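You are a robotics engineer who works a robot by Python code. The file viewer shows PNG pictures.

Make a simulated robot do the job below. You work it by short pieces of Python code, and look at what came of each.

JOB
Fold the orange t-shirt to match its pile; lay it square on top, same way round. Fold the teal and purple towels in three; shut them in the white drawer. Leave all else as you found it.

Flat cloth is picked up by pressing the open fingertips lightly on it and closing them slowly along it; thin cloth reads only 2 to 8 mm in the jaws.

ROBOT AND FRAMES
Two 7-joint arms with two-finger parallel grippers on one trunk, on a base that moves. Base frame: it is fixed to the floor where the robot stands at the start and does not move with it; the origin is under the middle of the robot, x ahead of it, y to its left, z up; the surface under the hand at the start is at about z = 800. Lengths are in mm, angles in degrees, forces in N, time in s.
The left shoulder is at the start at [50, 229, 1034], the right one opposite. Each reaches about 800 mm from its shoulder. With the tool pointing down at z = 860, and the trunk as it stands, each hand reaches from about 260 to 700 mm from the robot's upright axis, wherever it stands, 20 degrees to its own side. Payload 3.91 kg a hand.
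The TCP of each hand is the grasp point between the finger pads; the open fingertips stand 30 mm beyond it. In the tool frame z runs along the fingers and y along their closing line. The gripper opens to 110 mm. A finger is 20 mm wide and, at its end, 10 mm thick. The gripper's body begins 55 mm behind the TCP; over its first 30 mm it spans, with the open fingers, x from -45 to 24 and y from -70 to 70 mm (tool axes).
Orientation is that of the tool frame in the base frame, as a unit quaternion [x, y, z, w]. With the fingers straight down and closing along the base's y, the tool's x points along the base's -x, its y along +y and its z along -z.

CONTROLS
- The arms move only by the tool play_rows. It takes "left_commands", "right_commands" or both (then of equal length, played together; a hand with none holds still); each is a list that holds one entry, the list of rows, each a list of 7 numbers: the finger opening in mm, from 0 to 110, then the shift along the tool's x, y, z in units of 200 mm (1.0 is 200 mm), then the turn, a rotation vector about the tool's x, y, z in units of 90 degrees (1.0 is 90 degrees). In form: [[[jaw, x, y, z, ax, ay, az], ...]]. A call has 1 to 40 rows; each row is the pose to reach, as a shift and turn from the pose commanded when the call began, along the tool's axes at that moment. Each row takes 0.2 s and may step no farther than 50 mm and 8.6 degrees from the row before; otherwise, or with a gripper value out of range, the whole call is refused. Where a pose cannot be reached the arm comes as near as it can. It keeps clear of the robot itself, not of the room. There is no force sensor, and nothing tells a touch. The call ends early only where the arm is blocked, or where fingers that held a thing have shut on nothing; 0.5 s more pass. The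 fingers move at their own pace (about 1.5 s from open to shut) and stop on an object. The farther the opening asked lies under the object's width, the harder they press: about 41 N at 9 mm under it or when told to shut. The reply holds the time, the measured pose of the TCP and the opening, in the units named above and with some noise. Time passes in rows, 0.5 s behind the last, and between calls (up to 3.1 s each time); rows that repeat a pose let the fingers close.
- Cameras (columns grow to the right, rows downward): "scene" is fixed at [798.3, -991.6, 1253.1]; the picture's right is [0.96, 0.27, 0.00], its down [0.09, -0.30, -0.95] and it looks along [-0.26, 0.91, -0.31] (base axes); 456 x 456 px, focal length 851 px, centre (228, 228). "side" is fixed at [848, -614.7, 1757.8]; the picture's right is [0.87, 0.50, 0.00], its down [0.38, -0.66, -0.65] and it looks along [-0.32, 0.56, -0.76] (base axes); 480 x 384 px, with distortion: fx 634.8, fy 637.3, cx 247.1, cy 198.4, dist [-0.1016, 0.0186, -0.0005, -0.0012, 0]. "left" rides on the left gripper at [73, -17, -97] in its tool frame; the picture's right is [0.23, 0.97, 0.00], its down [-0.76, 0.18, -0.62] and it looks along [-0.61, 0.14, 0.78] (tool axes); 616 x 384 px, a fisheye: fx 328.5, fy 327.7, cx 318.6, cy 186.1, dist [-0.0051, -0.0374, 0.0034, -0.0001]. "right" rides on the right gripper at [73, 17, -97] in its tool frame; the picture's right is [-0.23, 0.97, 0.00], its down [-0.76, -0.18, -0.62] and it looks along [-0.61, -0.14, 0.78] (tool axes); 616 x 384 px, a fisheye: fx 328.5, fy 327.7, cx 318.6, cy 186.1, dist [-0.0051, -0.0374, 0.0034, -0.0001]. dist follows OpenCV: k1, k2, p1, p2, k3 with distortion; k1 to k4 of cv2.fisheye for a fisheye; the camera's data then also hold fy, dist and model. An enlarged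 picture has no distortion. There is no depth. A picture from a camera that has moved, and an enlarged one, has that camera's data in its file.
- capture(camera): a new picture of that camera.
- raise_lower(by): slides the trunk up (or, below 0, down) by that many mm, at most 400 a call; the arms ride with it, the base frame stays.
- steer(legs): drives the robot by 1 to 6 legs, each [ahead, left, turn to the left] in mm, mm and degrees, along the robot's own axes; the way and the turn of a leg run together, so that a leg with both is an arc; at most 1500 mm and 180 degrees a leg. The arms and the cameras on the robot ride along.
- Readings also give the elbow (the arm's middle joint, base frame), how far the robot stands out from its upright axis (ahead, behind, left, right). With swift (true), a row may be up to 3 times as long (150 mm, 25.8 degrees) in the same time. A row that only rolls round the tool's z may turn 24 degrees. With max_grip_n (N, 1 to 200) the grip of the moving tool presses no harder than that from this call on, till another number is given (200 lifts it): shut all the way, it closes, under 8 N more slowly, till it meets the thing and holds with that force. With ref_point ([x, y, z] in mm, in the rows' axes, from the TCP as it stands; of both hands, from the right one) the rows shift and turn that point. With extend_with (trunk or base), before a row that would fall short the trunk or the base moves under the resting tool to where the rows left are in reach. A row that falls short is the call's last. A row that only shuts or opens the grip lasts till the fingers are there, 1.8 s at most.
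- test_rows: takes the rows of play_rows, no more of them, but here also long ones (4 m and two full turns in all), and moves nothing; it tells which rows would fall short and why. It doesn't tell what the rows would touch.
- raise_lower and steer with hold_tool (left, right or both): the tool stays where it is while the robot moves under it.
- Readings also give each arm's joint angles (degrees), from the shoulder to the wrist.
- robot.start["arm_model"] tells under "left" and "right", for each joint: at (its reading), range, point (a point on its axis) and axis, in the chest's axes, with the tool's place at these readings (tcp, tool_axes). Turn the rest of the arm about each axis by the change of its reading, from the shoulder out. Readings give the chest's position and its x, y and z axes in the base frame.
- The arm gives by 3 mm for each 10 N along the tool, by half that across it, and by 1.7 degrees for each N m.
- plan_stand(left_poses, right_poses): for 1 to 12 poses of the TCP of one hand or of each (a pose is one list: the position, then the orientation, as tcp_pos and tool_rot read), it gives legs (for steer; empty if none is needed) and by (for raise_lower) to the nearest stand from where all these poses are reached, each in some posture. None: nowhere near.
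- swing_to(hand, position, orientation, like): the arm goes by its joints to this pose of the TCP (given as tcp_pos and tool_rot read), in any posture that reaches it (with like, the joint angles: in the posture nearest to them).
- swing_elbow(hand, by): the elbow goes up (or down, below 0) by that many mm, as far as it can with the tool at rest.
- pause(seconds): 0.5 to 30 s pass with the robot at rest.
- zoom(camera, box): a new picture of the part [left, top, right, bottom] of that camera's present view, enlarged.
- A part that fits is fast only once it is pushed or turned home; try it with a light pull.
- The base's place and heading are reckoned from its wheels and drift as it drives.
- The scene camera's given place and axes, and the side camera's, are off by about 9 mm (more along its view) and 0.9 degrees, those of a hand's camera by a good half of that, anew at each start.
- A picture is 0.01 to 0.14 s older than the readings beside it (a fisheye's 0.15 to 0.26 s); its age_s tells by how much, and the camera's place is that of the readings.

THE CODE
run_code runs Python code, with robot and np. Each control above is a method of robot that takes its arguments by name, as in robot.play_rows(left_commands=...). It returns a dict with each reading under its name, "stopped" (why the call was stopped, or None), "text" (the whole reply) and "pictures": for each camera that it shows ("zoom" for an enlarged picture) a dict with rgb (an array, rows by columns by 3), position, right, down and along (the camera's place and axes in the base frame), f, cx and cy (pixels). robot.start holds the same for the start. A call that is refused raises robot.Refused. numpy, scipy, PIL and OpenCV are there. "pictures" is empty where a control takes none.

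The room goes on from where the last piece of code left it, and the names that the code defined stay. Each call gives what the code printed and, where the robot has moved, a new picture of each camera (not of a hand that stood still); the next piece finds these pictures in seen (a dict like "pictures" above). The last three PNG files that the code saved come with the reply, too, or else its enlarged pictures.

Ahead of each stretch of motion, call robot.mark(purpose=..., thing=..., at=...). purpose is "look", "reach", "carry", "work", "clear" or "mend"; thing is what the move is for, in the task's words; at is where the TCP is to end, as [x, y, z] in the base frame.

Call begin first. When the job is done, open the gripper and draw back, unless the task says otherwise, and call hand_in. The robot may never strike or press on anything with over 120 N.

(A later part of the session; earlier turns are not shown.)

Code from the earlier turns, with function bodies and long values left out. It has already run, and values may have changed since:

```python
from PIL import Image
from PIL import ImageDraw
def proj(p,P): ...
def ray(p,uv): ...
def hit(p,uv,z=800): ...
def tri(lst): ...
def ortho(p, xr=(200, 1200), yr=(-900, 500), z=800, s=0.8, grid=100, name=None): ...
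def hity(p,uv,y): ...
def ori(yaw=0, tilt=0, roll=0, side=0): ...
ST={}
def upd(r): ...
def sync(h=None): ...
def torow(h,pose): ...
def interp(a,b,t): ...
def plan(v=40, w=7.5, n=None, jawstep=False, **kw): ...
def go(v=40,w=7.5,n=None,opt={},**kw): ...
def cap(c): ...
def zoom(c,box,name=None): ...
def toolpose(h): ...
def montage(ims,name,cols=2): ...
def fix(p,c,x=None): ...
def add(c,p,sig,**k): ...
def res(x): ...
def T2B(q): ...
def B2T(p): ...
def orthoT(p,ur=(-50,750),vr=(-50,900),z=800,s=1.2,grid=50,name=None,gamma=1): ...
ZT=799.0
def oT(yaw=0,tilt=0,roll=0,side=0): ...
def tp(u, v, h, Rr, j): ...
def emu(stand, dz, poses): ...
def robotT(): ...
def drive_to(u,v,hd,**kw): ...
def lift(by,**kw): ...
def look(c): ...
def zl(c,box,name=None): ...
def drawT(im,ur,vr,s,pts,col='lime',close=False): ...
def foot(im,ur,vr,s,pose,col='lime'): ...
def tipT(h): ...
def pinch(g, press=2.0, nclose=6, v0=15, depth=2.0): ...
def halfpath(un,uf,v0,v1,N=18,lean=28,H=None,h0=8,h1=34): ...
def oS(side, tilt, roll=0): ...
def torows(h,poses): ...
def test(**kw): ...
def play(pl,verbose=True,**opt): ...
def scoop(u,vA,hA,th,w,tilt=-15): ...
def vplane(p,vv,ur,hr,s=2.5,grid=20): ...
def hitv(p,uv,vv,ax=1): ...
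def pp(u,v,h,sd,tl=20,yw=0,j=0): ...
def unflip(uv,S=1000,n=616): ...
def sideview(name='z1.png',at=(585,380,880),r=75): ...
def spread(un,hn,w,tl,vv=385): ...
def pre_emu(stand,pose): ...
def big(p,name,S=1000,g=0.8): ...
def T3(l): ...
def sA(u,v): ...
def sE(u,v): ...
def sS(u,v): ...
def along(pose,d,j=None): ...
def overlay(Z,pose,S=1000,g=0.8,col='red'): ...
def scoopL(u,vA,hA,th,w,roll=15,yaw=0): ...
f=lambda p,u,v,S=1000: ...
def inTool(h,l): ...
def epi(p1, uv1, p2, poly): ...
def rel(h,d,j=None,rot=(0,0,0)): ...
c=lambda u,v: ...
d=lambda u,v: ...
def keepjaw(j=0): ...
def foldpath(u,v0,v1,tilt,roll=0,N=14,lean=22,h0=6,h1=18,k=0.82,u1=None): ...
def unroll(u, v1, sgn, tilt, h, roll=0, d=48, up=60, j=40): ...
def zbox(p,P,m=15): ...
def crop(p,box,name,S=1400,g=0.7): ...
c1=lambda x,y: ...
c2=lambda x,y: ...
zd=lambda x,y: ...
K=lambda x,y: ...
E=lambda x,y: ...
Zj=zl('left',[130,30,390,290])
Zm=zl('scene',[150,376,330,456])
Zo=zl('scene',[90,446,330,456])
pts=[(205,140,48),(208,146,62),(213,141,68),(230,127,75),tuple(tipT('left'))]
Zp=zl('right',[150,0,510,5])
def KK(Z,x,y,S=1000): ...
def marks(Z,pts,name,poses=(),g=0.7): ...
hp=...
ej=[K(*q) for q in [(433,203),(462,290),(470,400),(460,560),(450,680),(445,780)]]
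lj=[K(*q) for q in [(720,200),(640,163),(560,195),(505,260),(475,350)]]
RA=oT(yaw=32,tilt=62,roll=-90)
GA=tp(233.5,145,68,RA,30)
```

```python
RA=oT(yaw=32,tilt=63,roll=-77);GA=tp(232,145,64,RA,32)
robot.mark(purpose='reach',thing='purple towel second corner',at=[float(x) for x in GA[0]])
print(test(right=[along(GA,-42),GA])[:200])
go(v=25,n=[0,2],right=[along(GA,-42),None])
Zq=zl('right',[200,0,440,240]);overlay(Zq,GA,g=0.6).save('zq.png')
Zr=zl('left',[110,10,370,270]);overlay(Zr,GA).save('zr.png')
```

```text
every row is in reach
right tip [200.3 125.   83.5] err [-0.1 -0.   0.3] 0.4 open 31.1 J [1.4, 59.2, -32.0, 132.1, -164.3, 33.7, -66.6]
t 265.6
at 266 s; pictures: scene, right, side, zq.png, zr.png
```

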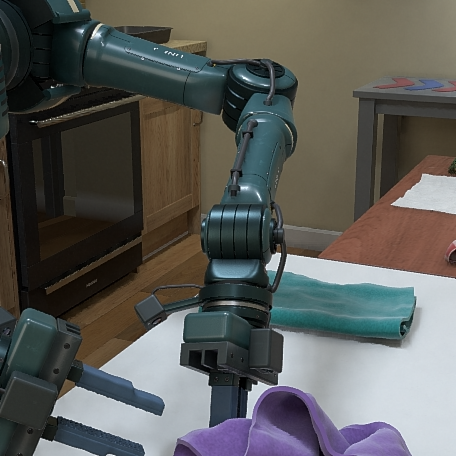

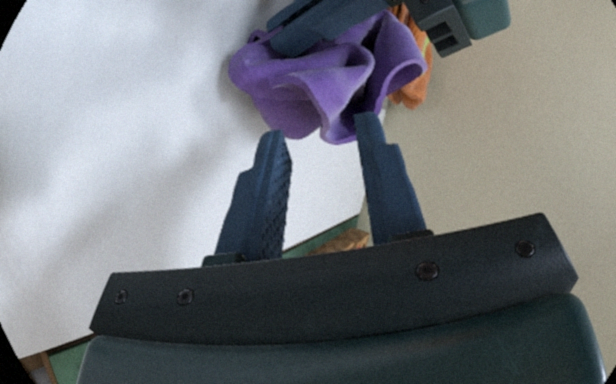

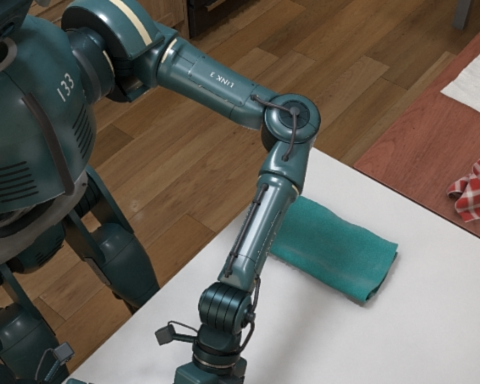

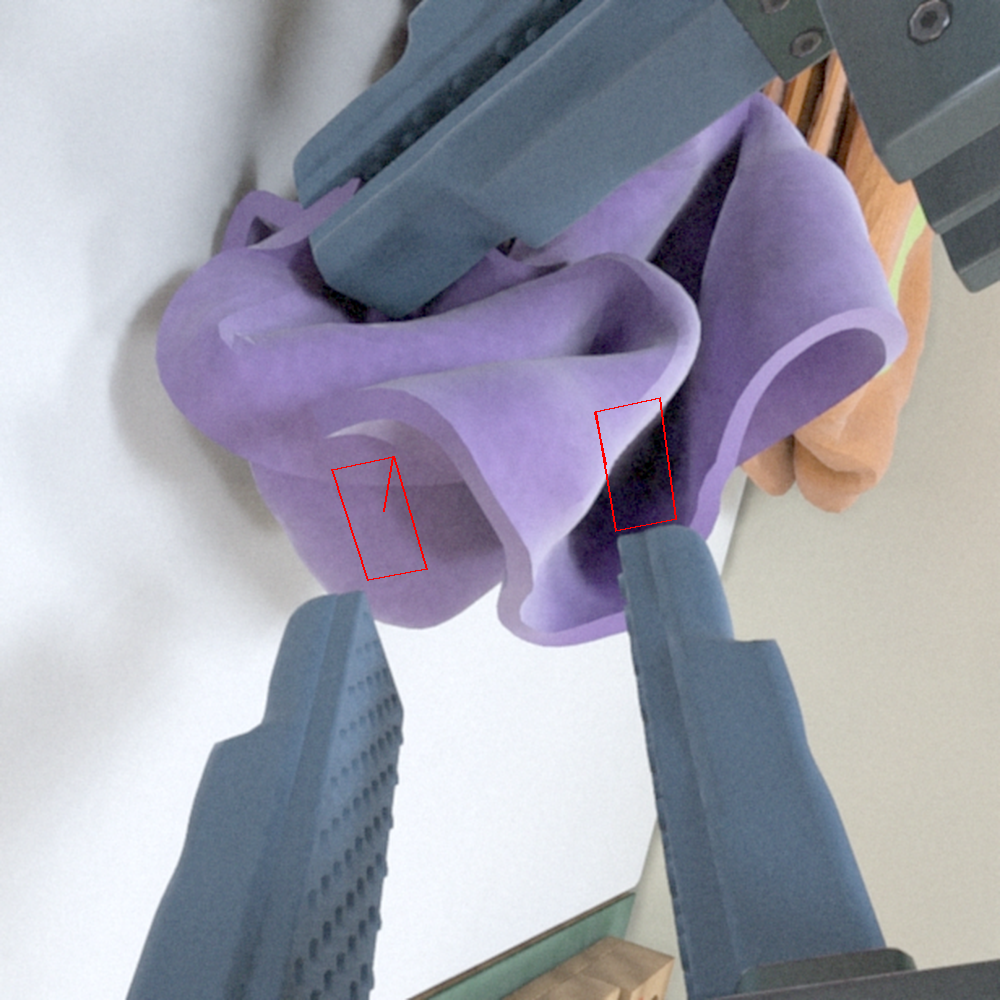

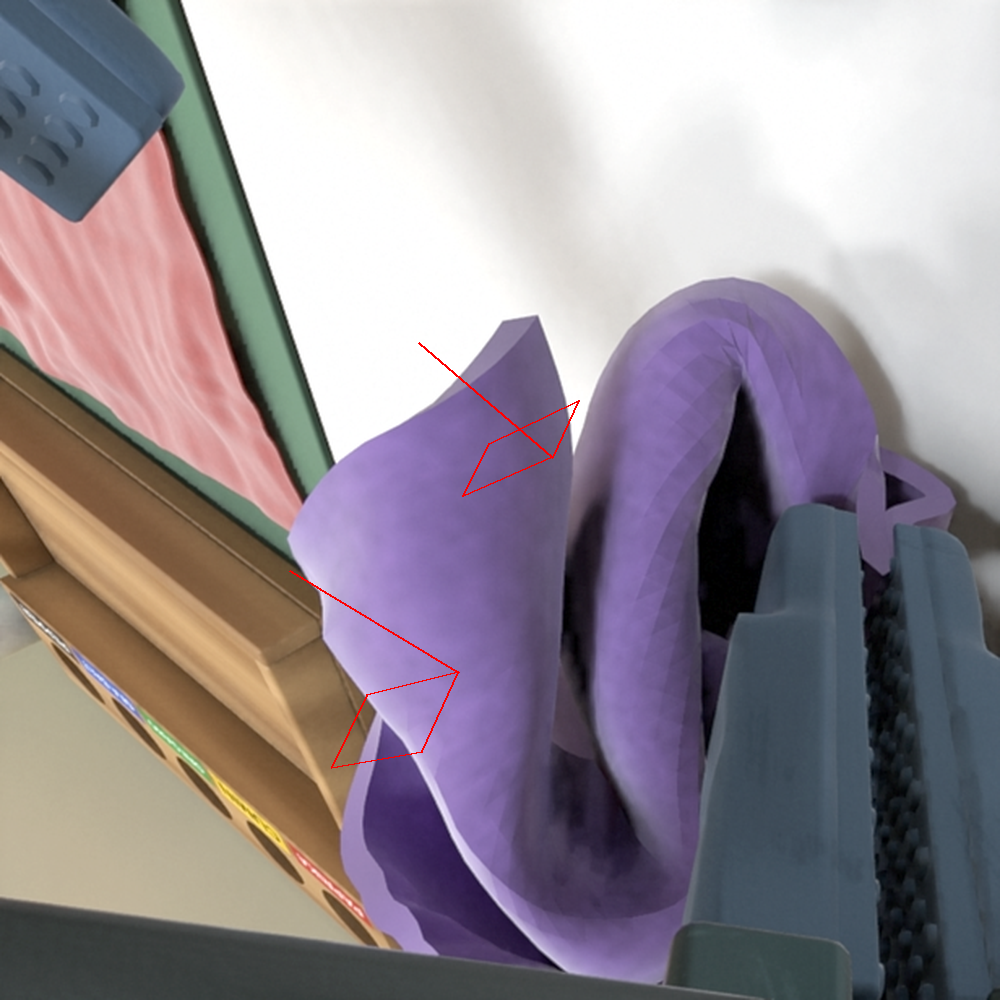

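```python
print('elbow',B2T(ST['right_elbow'])-[0,0,ZT])
hq=[K(*q) for q in [(320,425),(345,405),(390,402),(430,420),(470,470),(500,520),(515,570),(510,610),(540,638)]]
hp2=[(355,148),(385,98),(418,85),(460,110),(500,180),(540,255),(562,330),(568,390)]
for q in hp2:
    X,e=tri(epi(Zp,K(*q),Zq,hq));print(q,(B2T(X)-[0,0,ZT]).round(),GA[1].inv().apply(X-GA[0]).round(),e)
hl=[KK(Zr,*q) for q in [(520,318),(470,385),(400,425),(340,460),(305,505),(290,540)]]
for q in [(322,428),(345,405),(390,402),(430,420),(470,470),(500,520)]:
    X,e=tri(epi(Zq,K(*q),Zr,hl));print('L',q,(B2T(X)-[0,0,ZT]).round(),GA[1].inv().apply(X-GA[0]).round(),e)
```

```text
elbow [-168.1902083 -201.1326751  189.       ]
(355, 148) [211. 146.  40.] [ 19. -26.  25.] [0.8, 0.8]
(385, 98) [212. 151.  45.] [ 21. -19.  26.] [0.0, 0.0]
(418, 85) [215. 153.  49.] [ 19. -14.  27.] [0.0, 0.0]
(460, 110) [179. 125.  95.] [ 10.   5. -33.] [0.0, 0.0]
(500, 180) [245. 155.  42.] [  4. -12.  55.] [0.0, 0.0]
(540, 255) [223. 132.  72.] [-6. -0. 14.] [0.0, 0.0]
(562, 330) [234. 126.  71.] [-17.  -1.  19.] [0.0, 0.0]
(568, 390) [ 494.  198. -117.] [-81. -67. 335.] [0.1, 0.1]
L (322, 428) [203. 145.  48.] [ 21. -21.  15.] [1.3, 1.3]
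L (345, 405) [201. 149.  51.] [ 24. -17.  14.] [0.7, 0.7]
L (390, 402) [202. 151.  57.] [ 24. -11.  13.] [0.1, 0.1]
L (430, 420) [205. 150.  62.] [20. -7. 13.] [0.1, 0.1]
L (470, 470) [209. 145.  67.] [13. -3. 11.] [0.0, 0.0]
L (500, 520) [214. 139.  72.] [ 5. -0. 10.] [0.0, 0.0]
at 266 s; pictures: none, as the robot has not moved
```

```python
G2=(GA[0]+GA[1].apply([3,-1,1]),GA[1],32)
go(v=[16,5,5],n=[0,1,1],right=[G2,(G2[0],G2[1],0),None])
Zq=zl('right',[200,0,440,240]);big(Zq,'zq.png',g=0.6)
Zr=zl('left',[110,10,370,270]);big(Zr,'zr.png')
```

```text
right tip [230.1 147.1  62.5] err [-0.7 -0.1  0.4] 0.2 open 2.8 J [3.4, 46.2, -30.5, 124.8, -158.5, 37.0, -81.2]
t 267.5
at 268 s; pictures: scene, right, side, zq.png, zr.png
```

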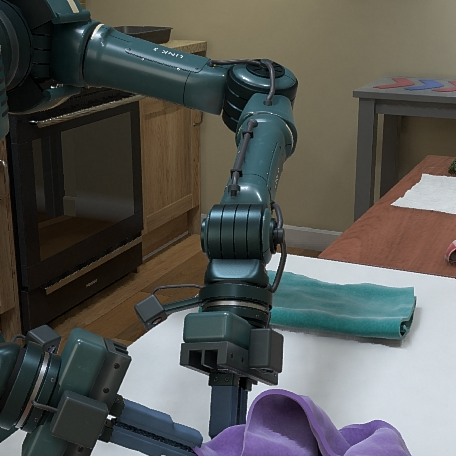

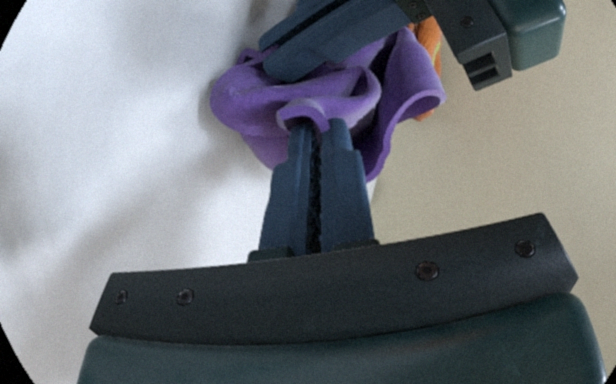

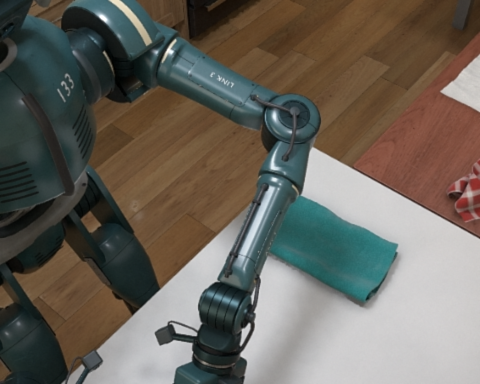

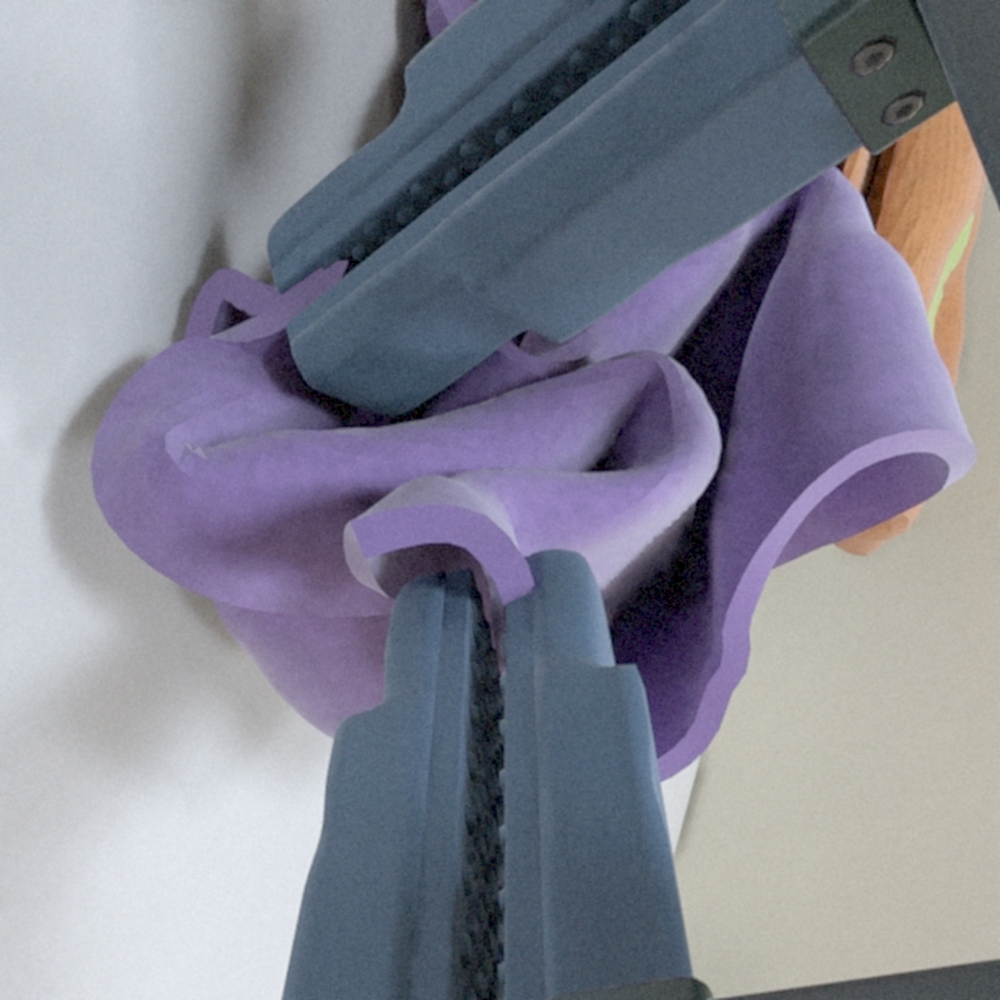

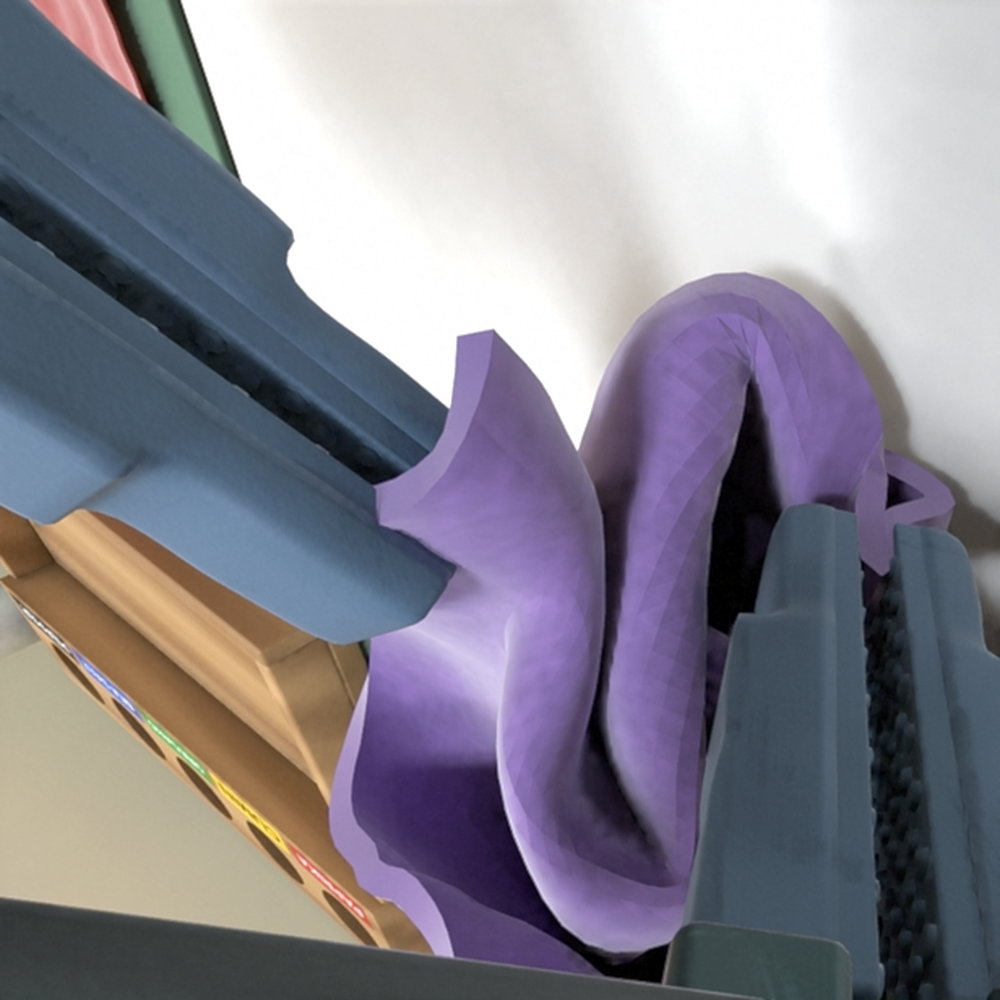

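```python
Wr=[tp(238,135,120,oT(yaw=38,tilt=58,roll=-80),0),tp(275,165,270,oT(tilt=28,side=40,roll=-60),0),tp(320,192,445,oT(tilt=22,side=42,roll=-65),0),None]
Wl=[tp(243,235,110,oT(tilt=10,side=-28),0),tp(275,335,270,oT(tilt=10,side=-22),0),tp(320,382,445,oT(tilt=18,side=-20),0),None]
print(test(right=Wr[:3],left=Wl[:3])[:500])
lay=[(400,380),(330,270),(240,180),(150,100),(80,45),(50,22)]
print(test(right=Wr[:3]+[tp(u,175,h,oT(tilt=10,side=40,roll=-30),0) for u,h in lay])[:400])
print(test(left=Wl[:3]+[tp(u,400,h,oT(tilt=12,side=-12),0) for u,h in lay])[:400])
```

```text
every row is in reach
every row is in reach
every row is in reach
at 268 s; pictures: scene, side
```

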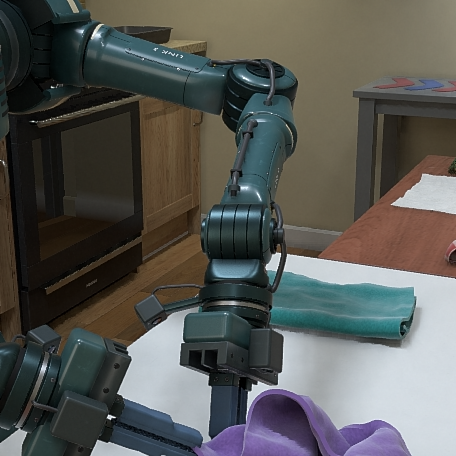

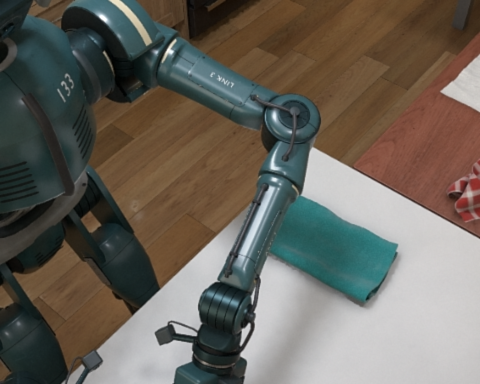

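```python
robot.mark(purpose='work',thing='purple towel',at=[float(x) for x in Wr[2][0]])
go(v=[25,32,32,10],w=7,n=[0,0,0,2],right=Wr,left=Wl)
ps=look('scene');big(ps,'s.png',g=0.8)
pd=look('side');big(pd,'d.png',g=0.8)
```

```text
right tip [319.6 192.1 445.2] err [-0.5  0.3  0.2] 0.2 open 2.8 J [89.3, 25.9, -36.5, 75.5, -89.7, 97.1, -73.2]
left tip [319.1 382.  445.3] err [-0.9  0.2  0.3] 0.2 open 3.8 J [119.1, 26.5, -83.2, 67.4, 109.5, -90.7, 44.1]
t 271.6
at 272 s; pictures: scene, right, left, side, s.png, d.png
```

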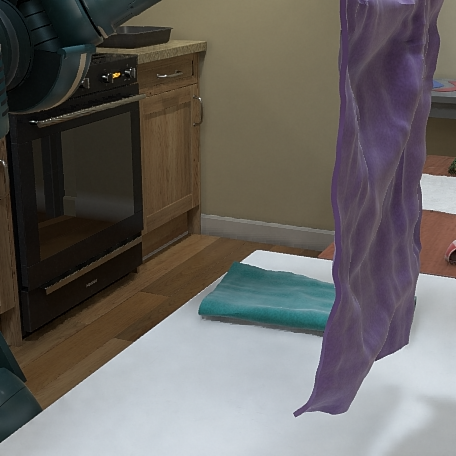

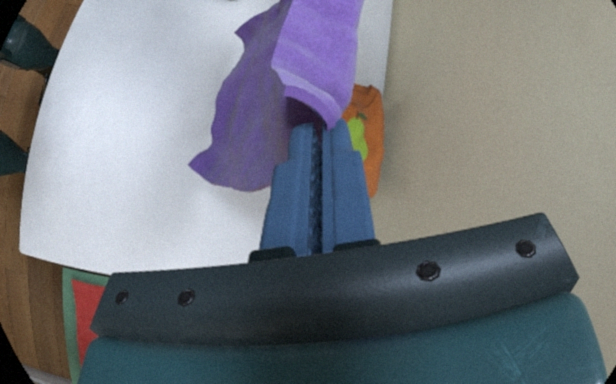

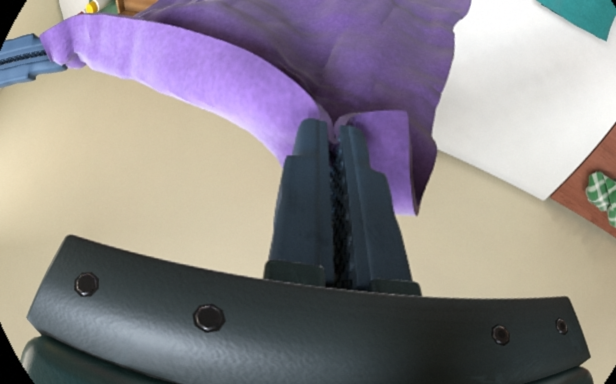

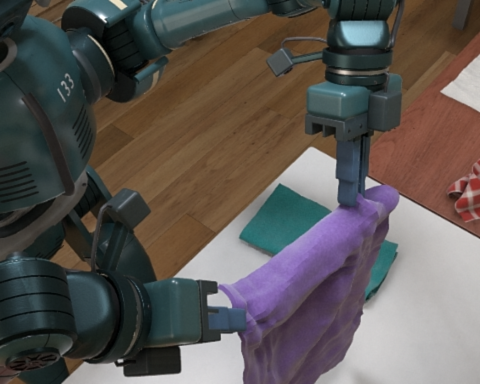

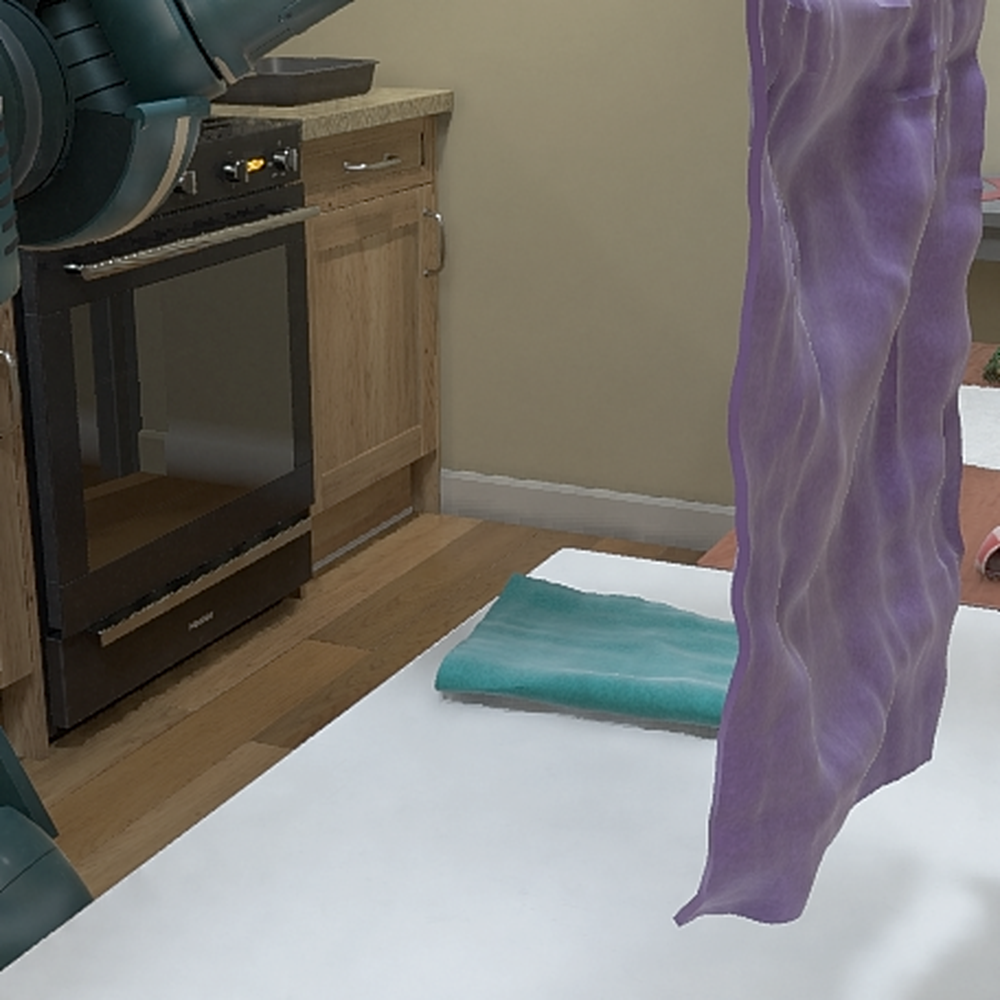

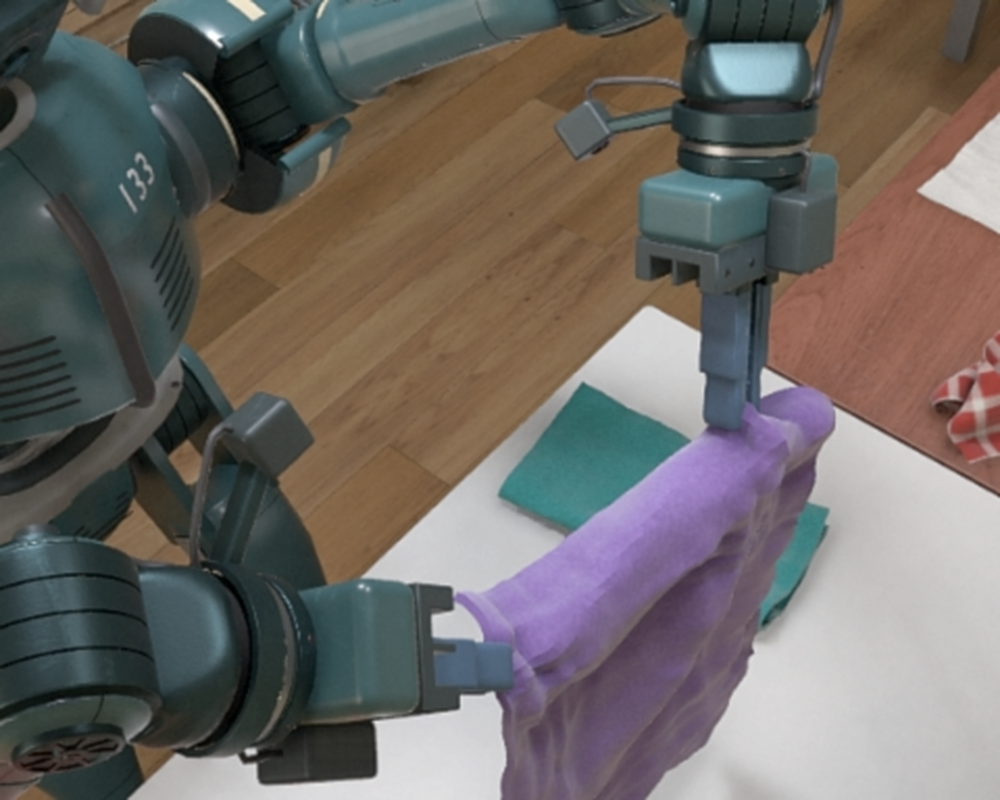

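```python
pr=look('right');pl=look('left')
Z1=zl('right',[160,0,400,200]);big(Z1,'z1.png',g=0.7)
Z2=zl('left',[20,0,460,250]);big(Z2,'z2.png',g=0.9)
Z3=zl('side',[200,160,420,380]);big(Z3,'z3.png',g=0.9)
print(Z3['rgb'].shape)
print('B',T3([(ps,KK(ps,675,920)),(pr,(189,165))]),'D',T3([(ps,KK(ps,931,757)),(pr,(235,32))]))
```

```text
(384, 480, 3)
B (array([308., 196.,  88.]), [3.4, 3.4]) D (array([343., 448.,  51.]), [12.9, 12.9])
at 276 s; pictures: z1.png, z2.png, z3.png
```

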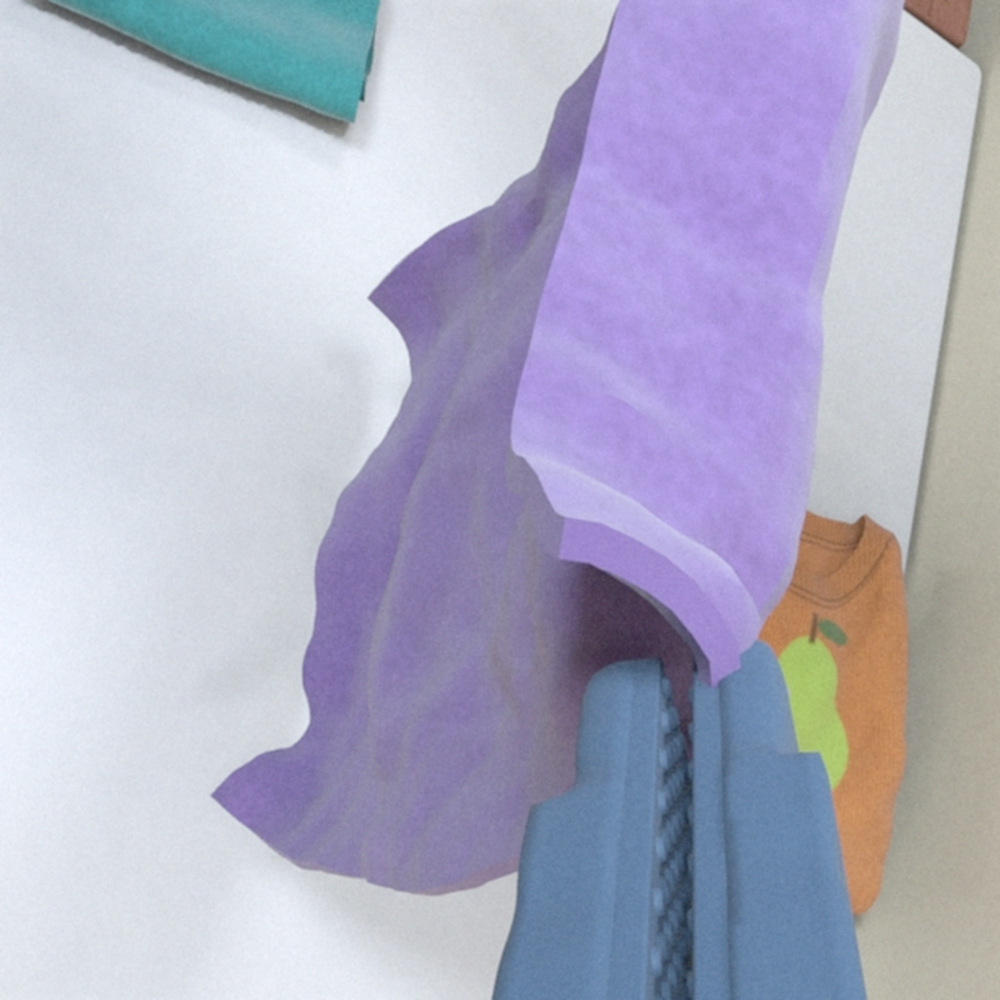

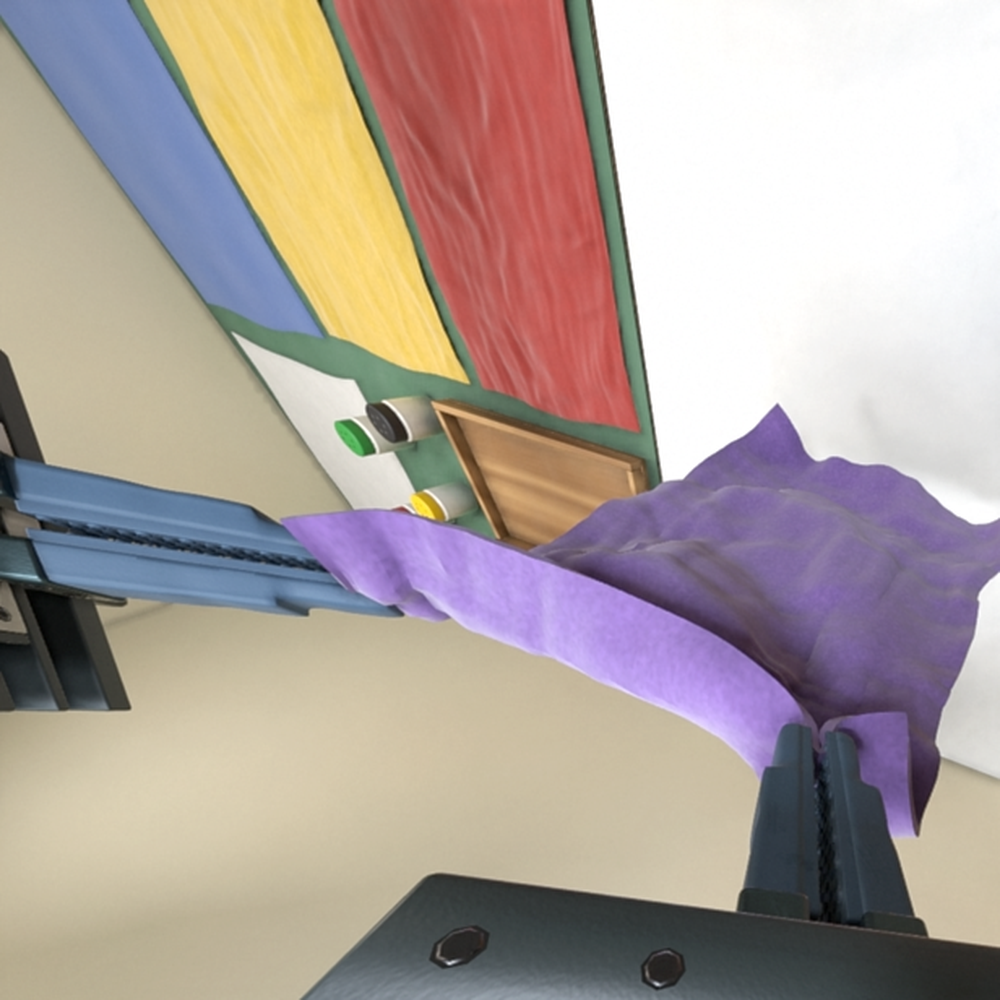

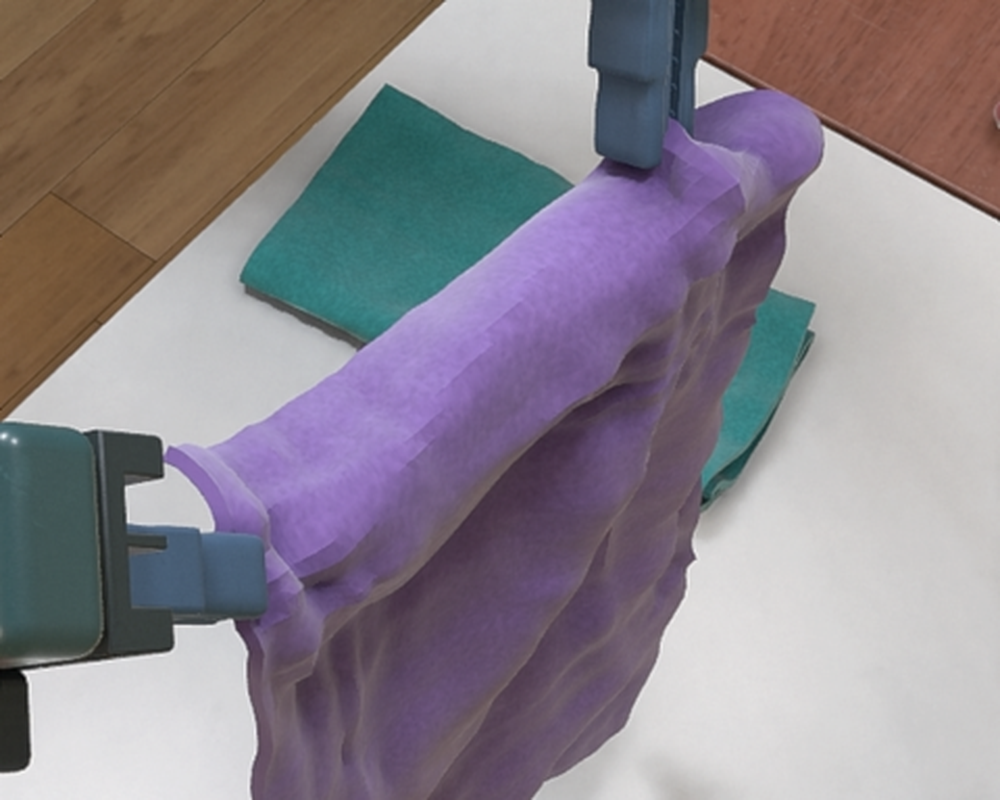

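```python
print('B',T3([(Z1,K(211,795)),(Z2,K(778,403))]),T3([(ps,KK(ps,675,920)),(Z2,K(778,403))]))
Z4=zl('left',[380,0,560,100]);big(Z4,'z4.png')
Z5=zl('right',[200,0,440,5]);big(Z5,'z5.png')
h3=[KK(Z3,*q) for q in [(165,452),(215,450),(300,400),(380,335),(460,272),(540,212),(600,163),(620,150)]]
P_=[]
for q in [(283,520),(400,510),(465,528),(530,552),(600,578),(660,605),(720,640),(760,672),(812,725)]:
    X,e=T3(epi(Z2,K(*q),Z3,h3));P_.append(X);print(q,X,e)
print(tipT('left'),tipT('right'))
```

```text
B (array([301., 196.,  77.]), [3.4, 3.4]) (array([303., 201.,  85.]), [6.5, 6.5])
(283, 520) [285. 208. 467.] [1.6, 1.6]
(400, 510) [282. 225. 444.] [0.1, 0.1]
(465, 528) [286. 242. 437.] [0.1, 0.1]
(530, 552) [289. 263. 432.] [0.1, 0.1]
(600, 578) [291. 290. 430.] [0.1, 0.1]
(660, 605) [294. 314. 429.] [0.0, 0.0]
(720, 640) [299. 338. 430.] [0.0, 0.0]
(760, 672) [303. 355. 433.] [0.0, 0.0]
(812, 725) [310. 379. 441.] [0.0, 0.0]
[319.1 382.  445.3] [319.6 192.1 445.2]
at 276 s; pictures: z4.png, z5.png
```

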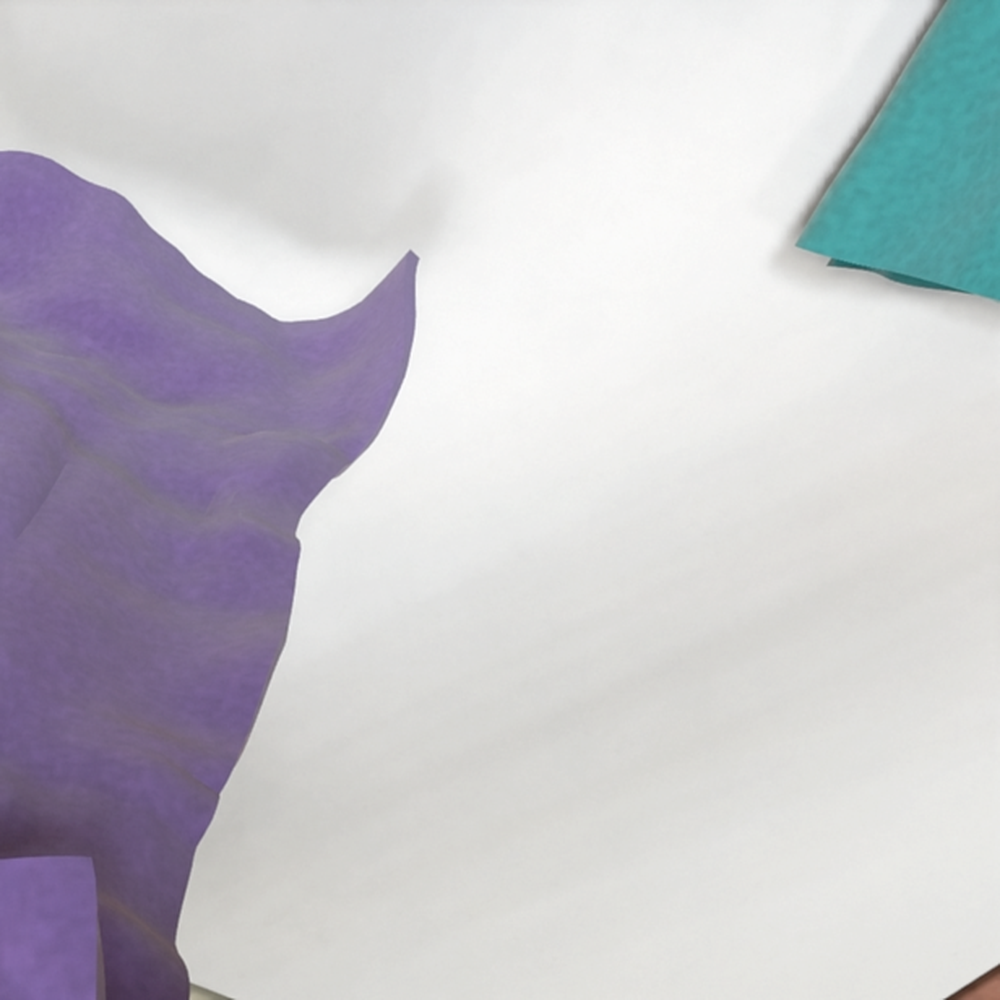

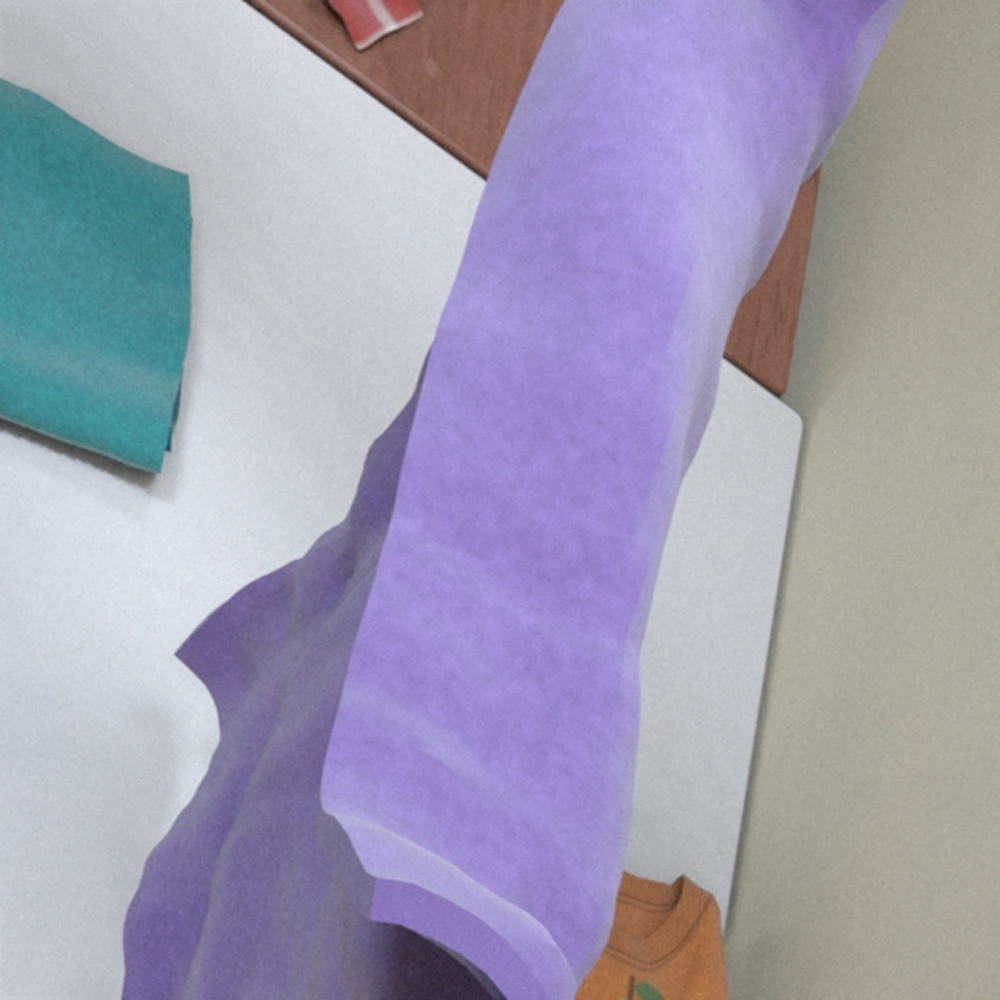

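```python
print('D',T3([(Z4,K(415,253)),(Z5,K(175,654))]))
bs=[KK(ps,*q) for q in [(690,912),(740,918),(800,918),(820,870),(860,810),(900,778),(931,757)]]
for q in [(300,740),(315,560),(345,490),(410,375)]:
    print(q,T3(epi(Z1,K(*q),ps,bs)))
vR,vL=172,372
def LP(u,h,f):
    return tp(u,vR,h+4*f,oT(tilt=28-20*f,side=42-4*f,roll=-65+45*f),0),tp(u,vL,h,oT(tilt=30-22*f,side=-18+10*f),0)
path=[(400,432,0),(432,412,0),(420,392,0.02),(365,352,0.15),(290,285,0.3),(215,205,0.5),(145,125,0.7),(90,62,0.87),(58,30,0.96),(42,17,1)]
Wr=[LP(*q)[0] for q in path];Wl=[LP(*q)[1] for q in path]
print(test(right=Wr,left=Wl)[:600])
```

```text
D (array([329., 436.,  56.]), [4.1, 4.1])
(300, 740) (array([335., 227.,  80.]), [0.1, 0.1])
(315, 560) (array([333., 315.,  45.]), [0.1, 0.1])
(345, 490) (array([338., 346.,  58.]), [0.2, 0.2])
(410, 375) (array([354., 404.,  68.]), [0.1, 0.1])
every row is in reach
at 276 s; pictures: scene, side
```

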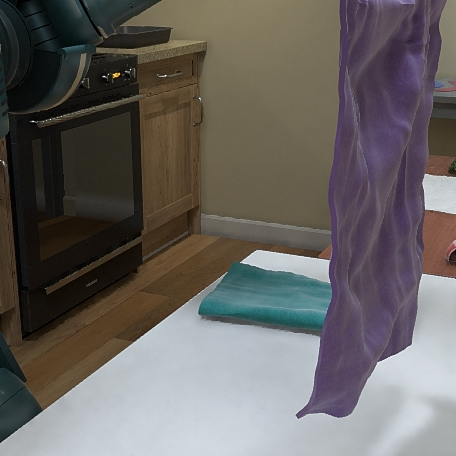

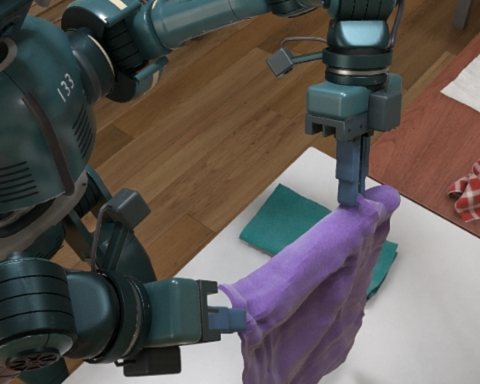

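```python
vR,vL=175,373
def LP(u,h,tl,rollR=-65,dR=(0,-18)):
    return tp(u+dR[0],vR,h+dR[1],oT(tilt=tl+2,side=42,roll=rollR),0),tp(u,vL,h,oT(tilt=tl,side=-18),0)
path=[(90,432,16),(15,408,14),(12,385,12),(70,340,10),(140,290,10),(215,230,10),(280,170,12),(315,135,14)]
Wr=[LP(*q)[0] for q in path];Wl=[LP(*q)[1] for q in path]
e1=LP(265,85,10,-45,(12,-6));e2=LP(205,20,6,-20,(22,4))
for us in (-310,-330,-360):
    print(us,test(right=emu((us,290,0),0,Wr+[e1[0],e2[0]]),left=emu((us,290,0),0,Wl+[e1[1],e2[1]]))[:500])
```

```text
-310 every row is in reach
-330 every row is in reach
-360 every row is in reach
at 276 s; pictures: scene, side
```

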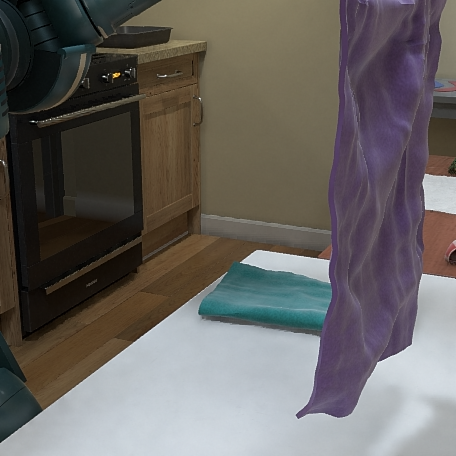

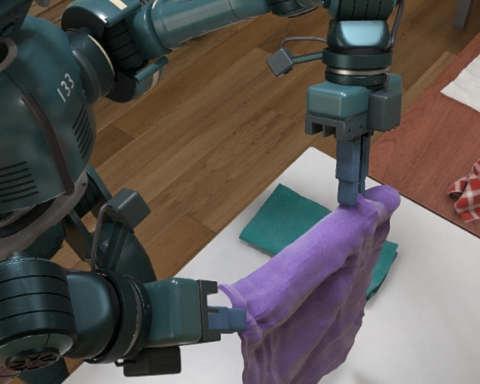

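```python
path=[(100,432,16),(35,412,14),(22,390,12),(40,366,11),(80,338,10),(150,288,10),(222,228,10),(285,170,12),(318,135,14)]
Wr=[LP(*q)[0] for q in path];Wl=[LP(*q)[1] for q in path]
robot.mark(purpose='work',thing='purple towel',at=[float(x) for x in Wr[-1][0]])
drive_to(-330,290,0);keepjaw(0)
go(v=[30,22,12,16,25,30,30,28,18,10],n=[0]*9+[2],right=Wr+[None],left=Wl+[None])
ps=look('scene');pd=look('side');pr=look('right');pl=look('left')
big(ps,'s.png');big(pd,'d.png')
```

```text
drive None [-3.290e+02  2.873e+02 -2.000e-01] t 277.8
right tip [317.4 175.9 117.5] err [-0.4  0.9  0.4] 0.4 open 2.4 J [61.6, 21.5, -41.0, 54.5, -96.7, 75.8, -105.4]
left tip [317.5 371.9 134.6] err [-0.5 -0.9 -0.4] 0.3 open 3.8 J [89.2, 20.5, -92.5, 57.6, 97.8, -65.7, 33.3]
t 284.5
at 284 s; pictures: scene, right, left, side, s.png, d.png
```

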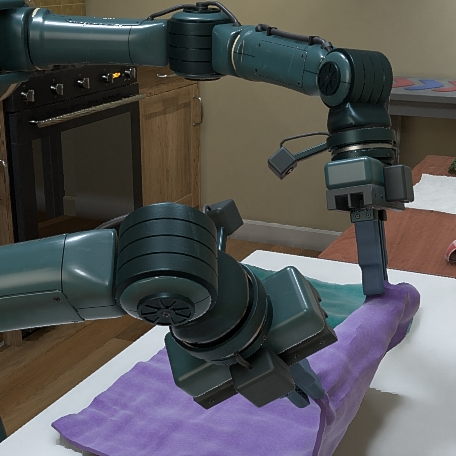

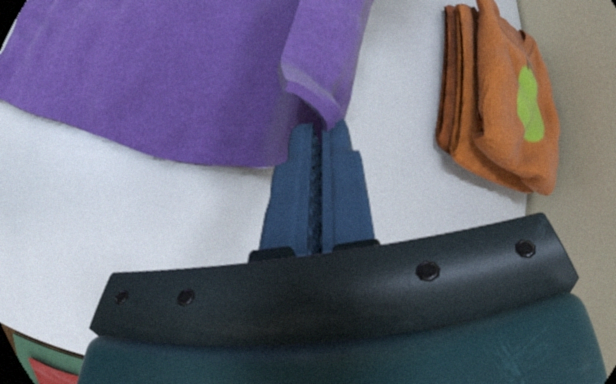

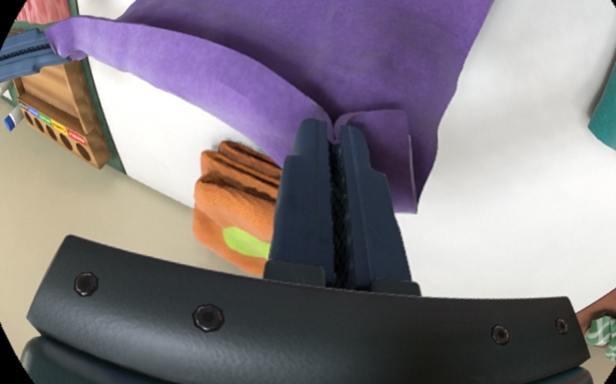

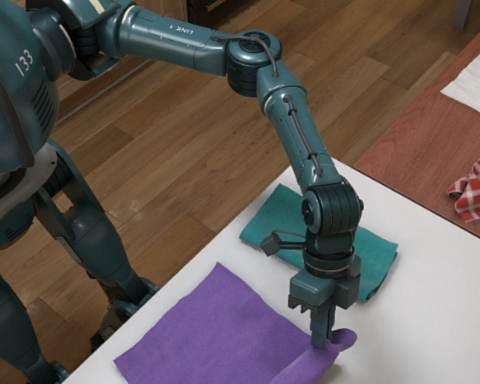

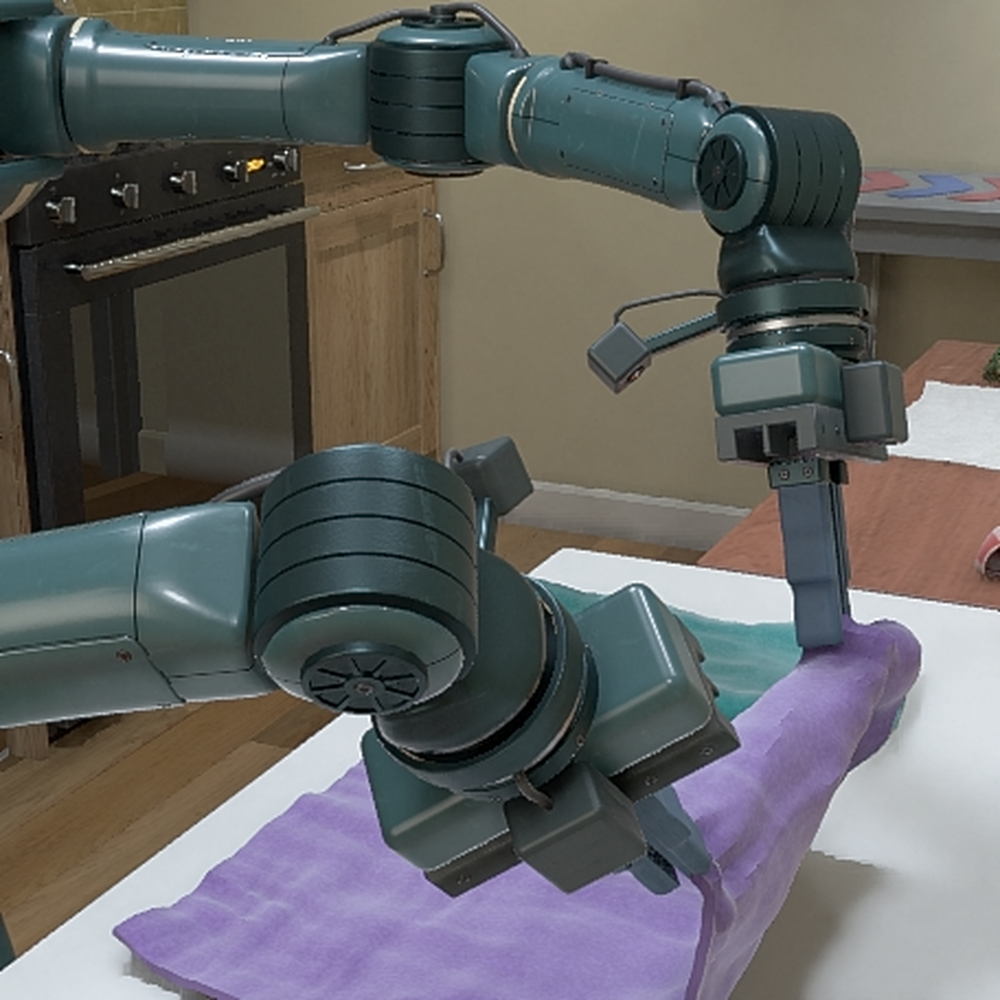

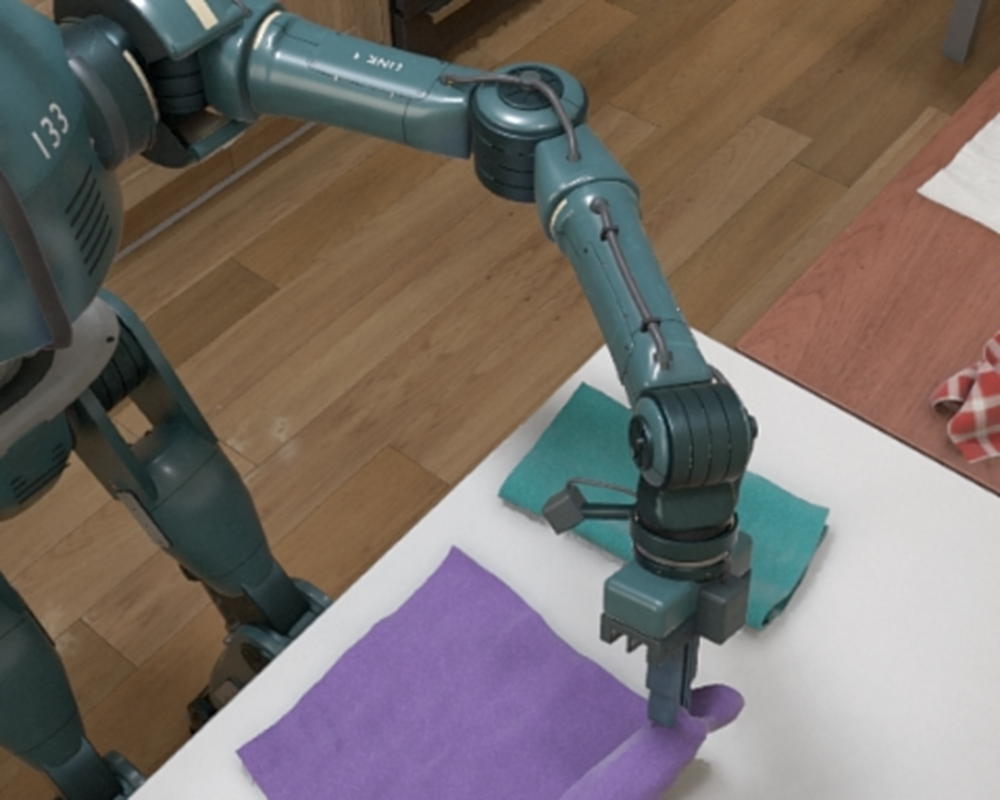

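```python
Z1=zl('left',[330,0,616,10]);big(Z1,'z1.png')
Z2=zl('right',[0,0,340,190]);big(Z2,'z2.png',g=0.7)
Z3=zl('side',[95,240,375,384]);big(Z3,'z3.png')
for nm,q in [('D',(217,262)),('B',(113,360))]: print(nm,B2T(hit(pd,q,ZT+6)).round())
print('teal corner side',B2T(hit(pd,KK(pd,762,628),ZT+12)).round())
print(B2T(Z1['position'])-[0,0,ZT],B2T(Z2['position'])-[0,0,ZT])
```

```text
D [ 44. 460. 805.]
B [ 38. 204. 805.]
teal corner side [304. 555. 811.]
[224.81747504 390.14471634 231.67709996] [259.86642461 141.99795584 252.47987963]
at 284 s; pictures: z1.png, z2.png, z3.png
```

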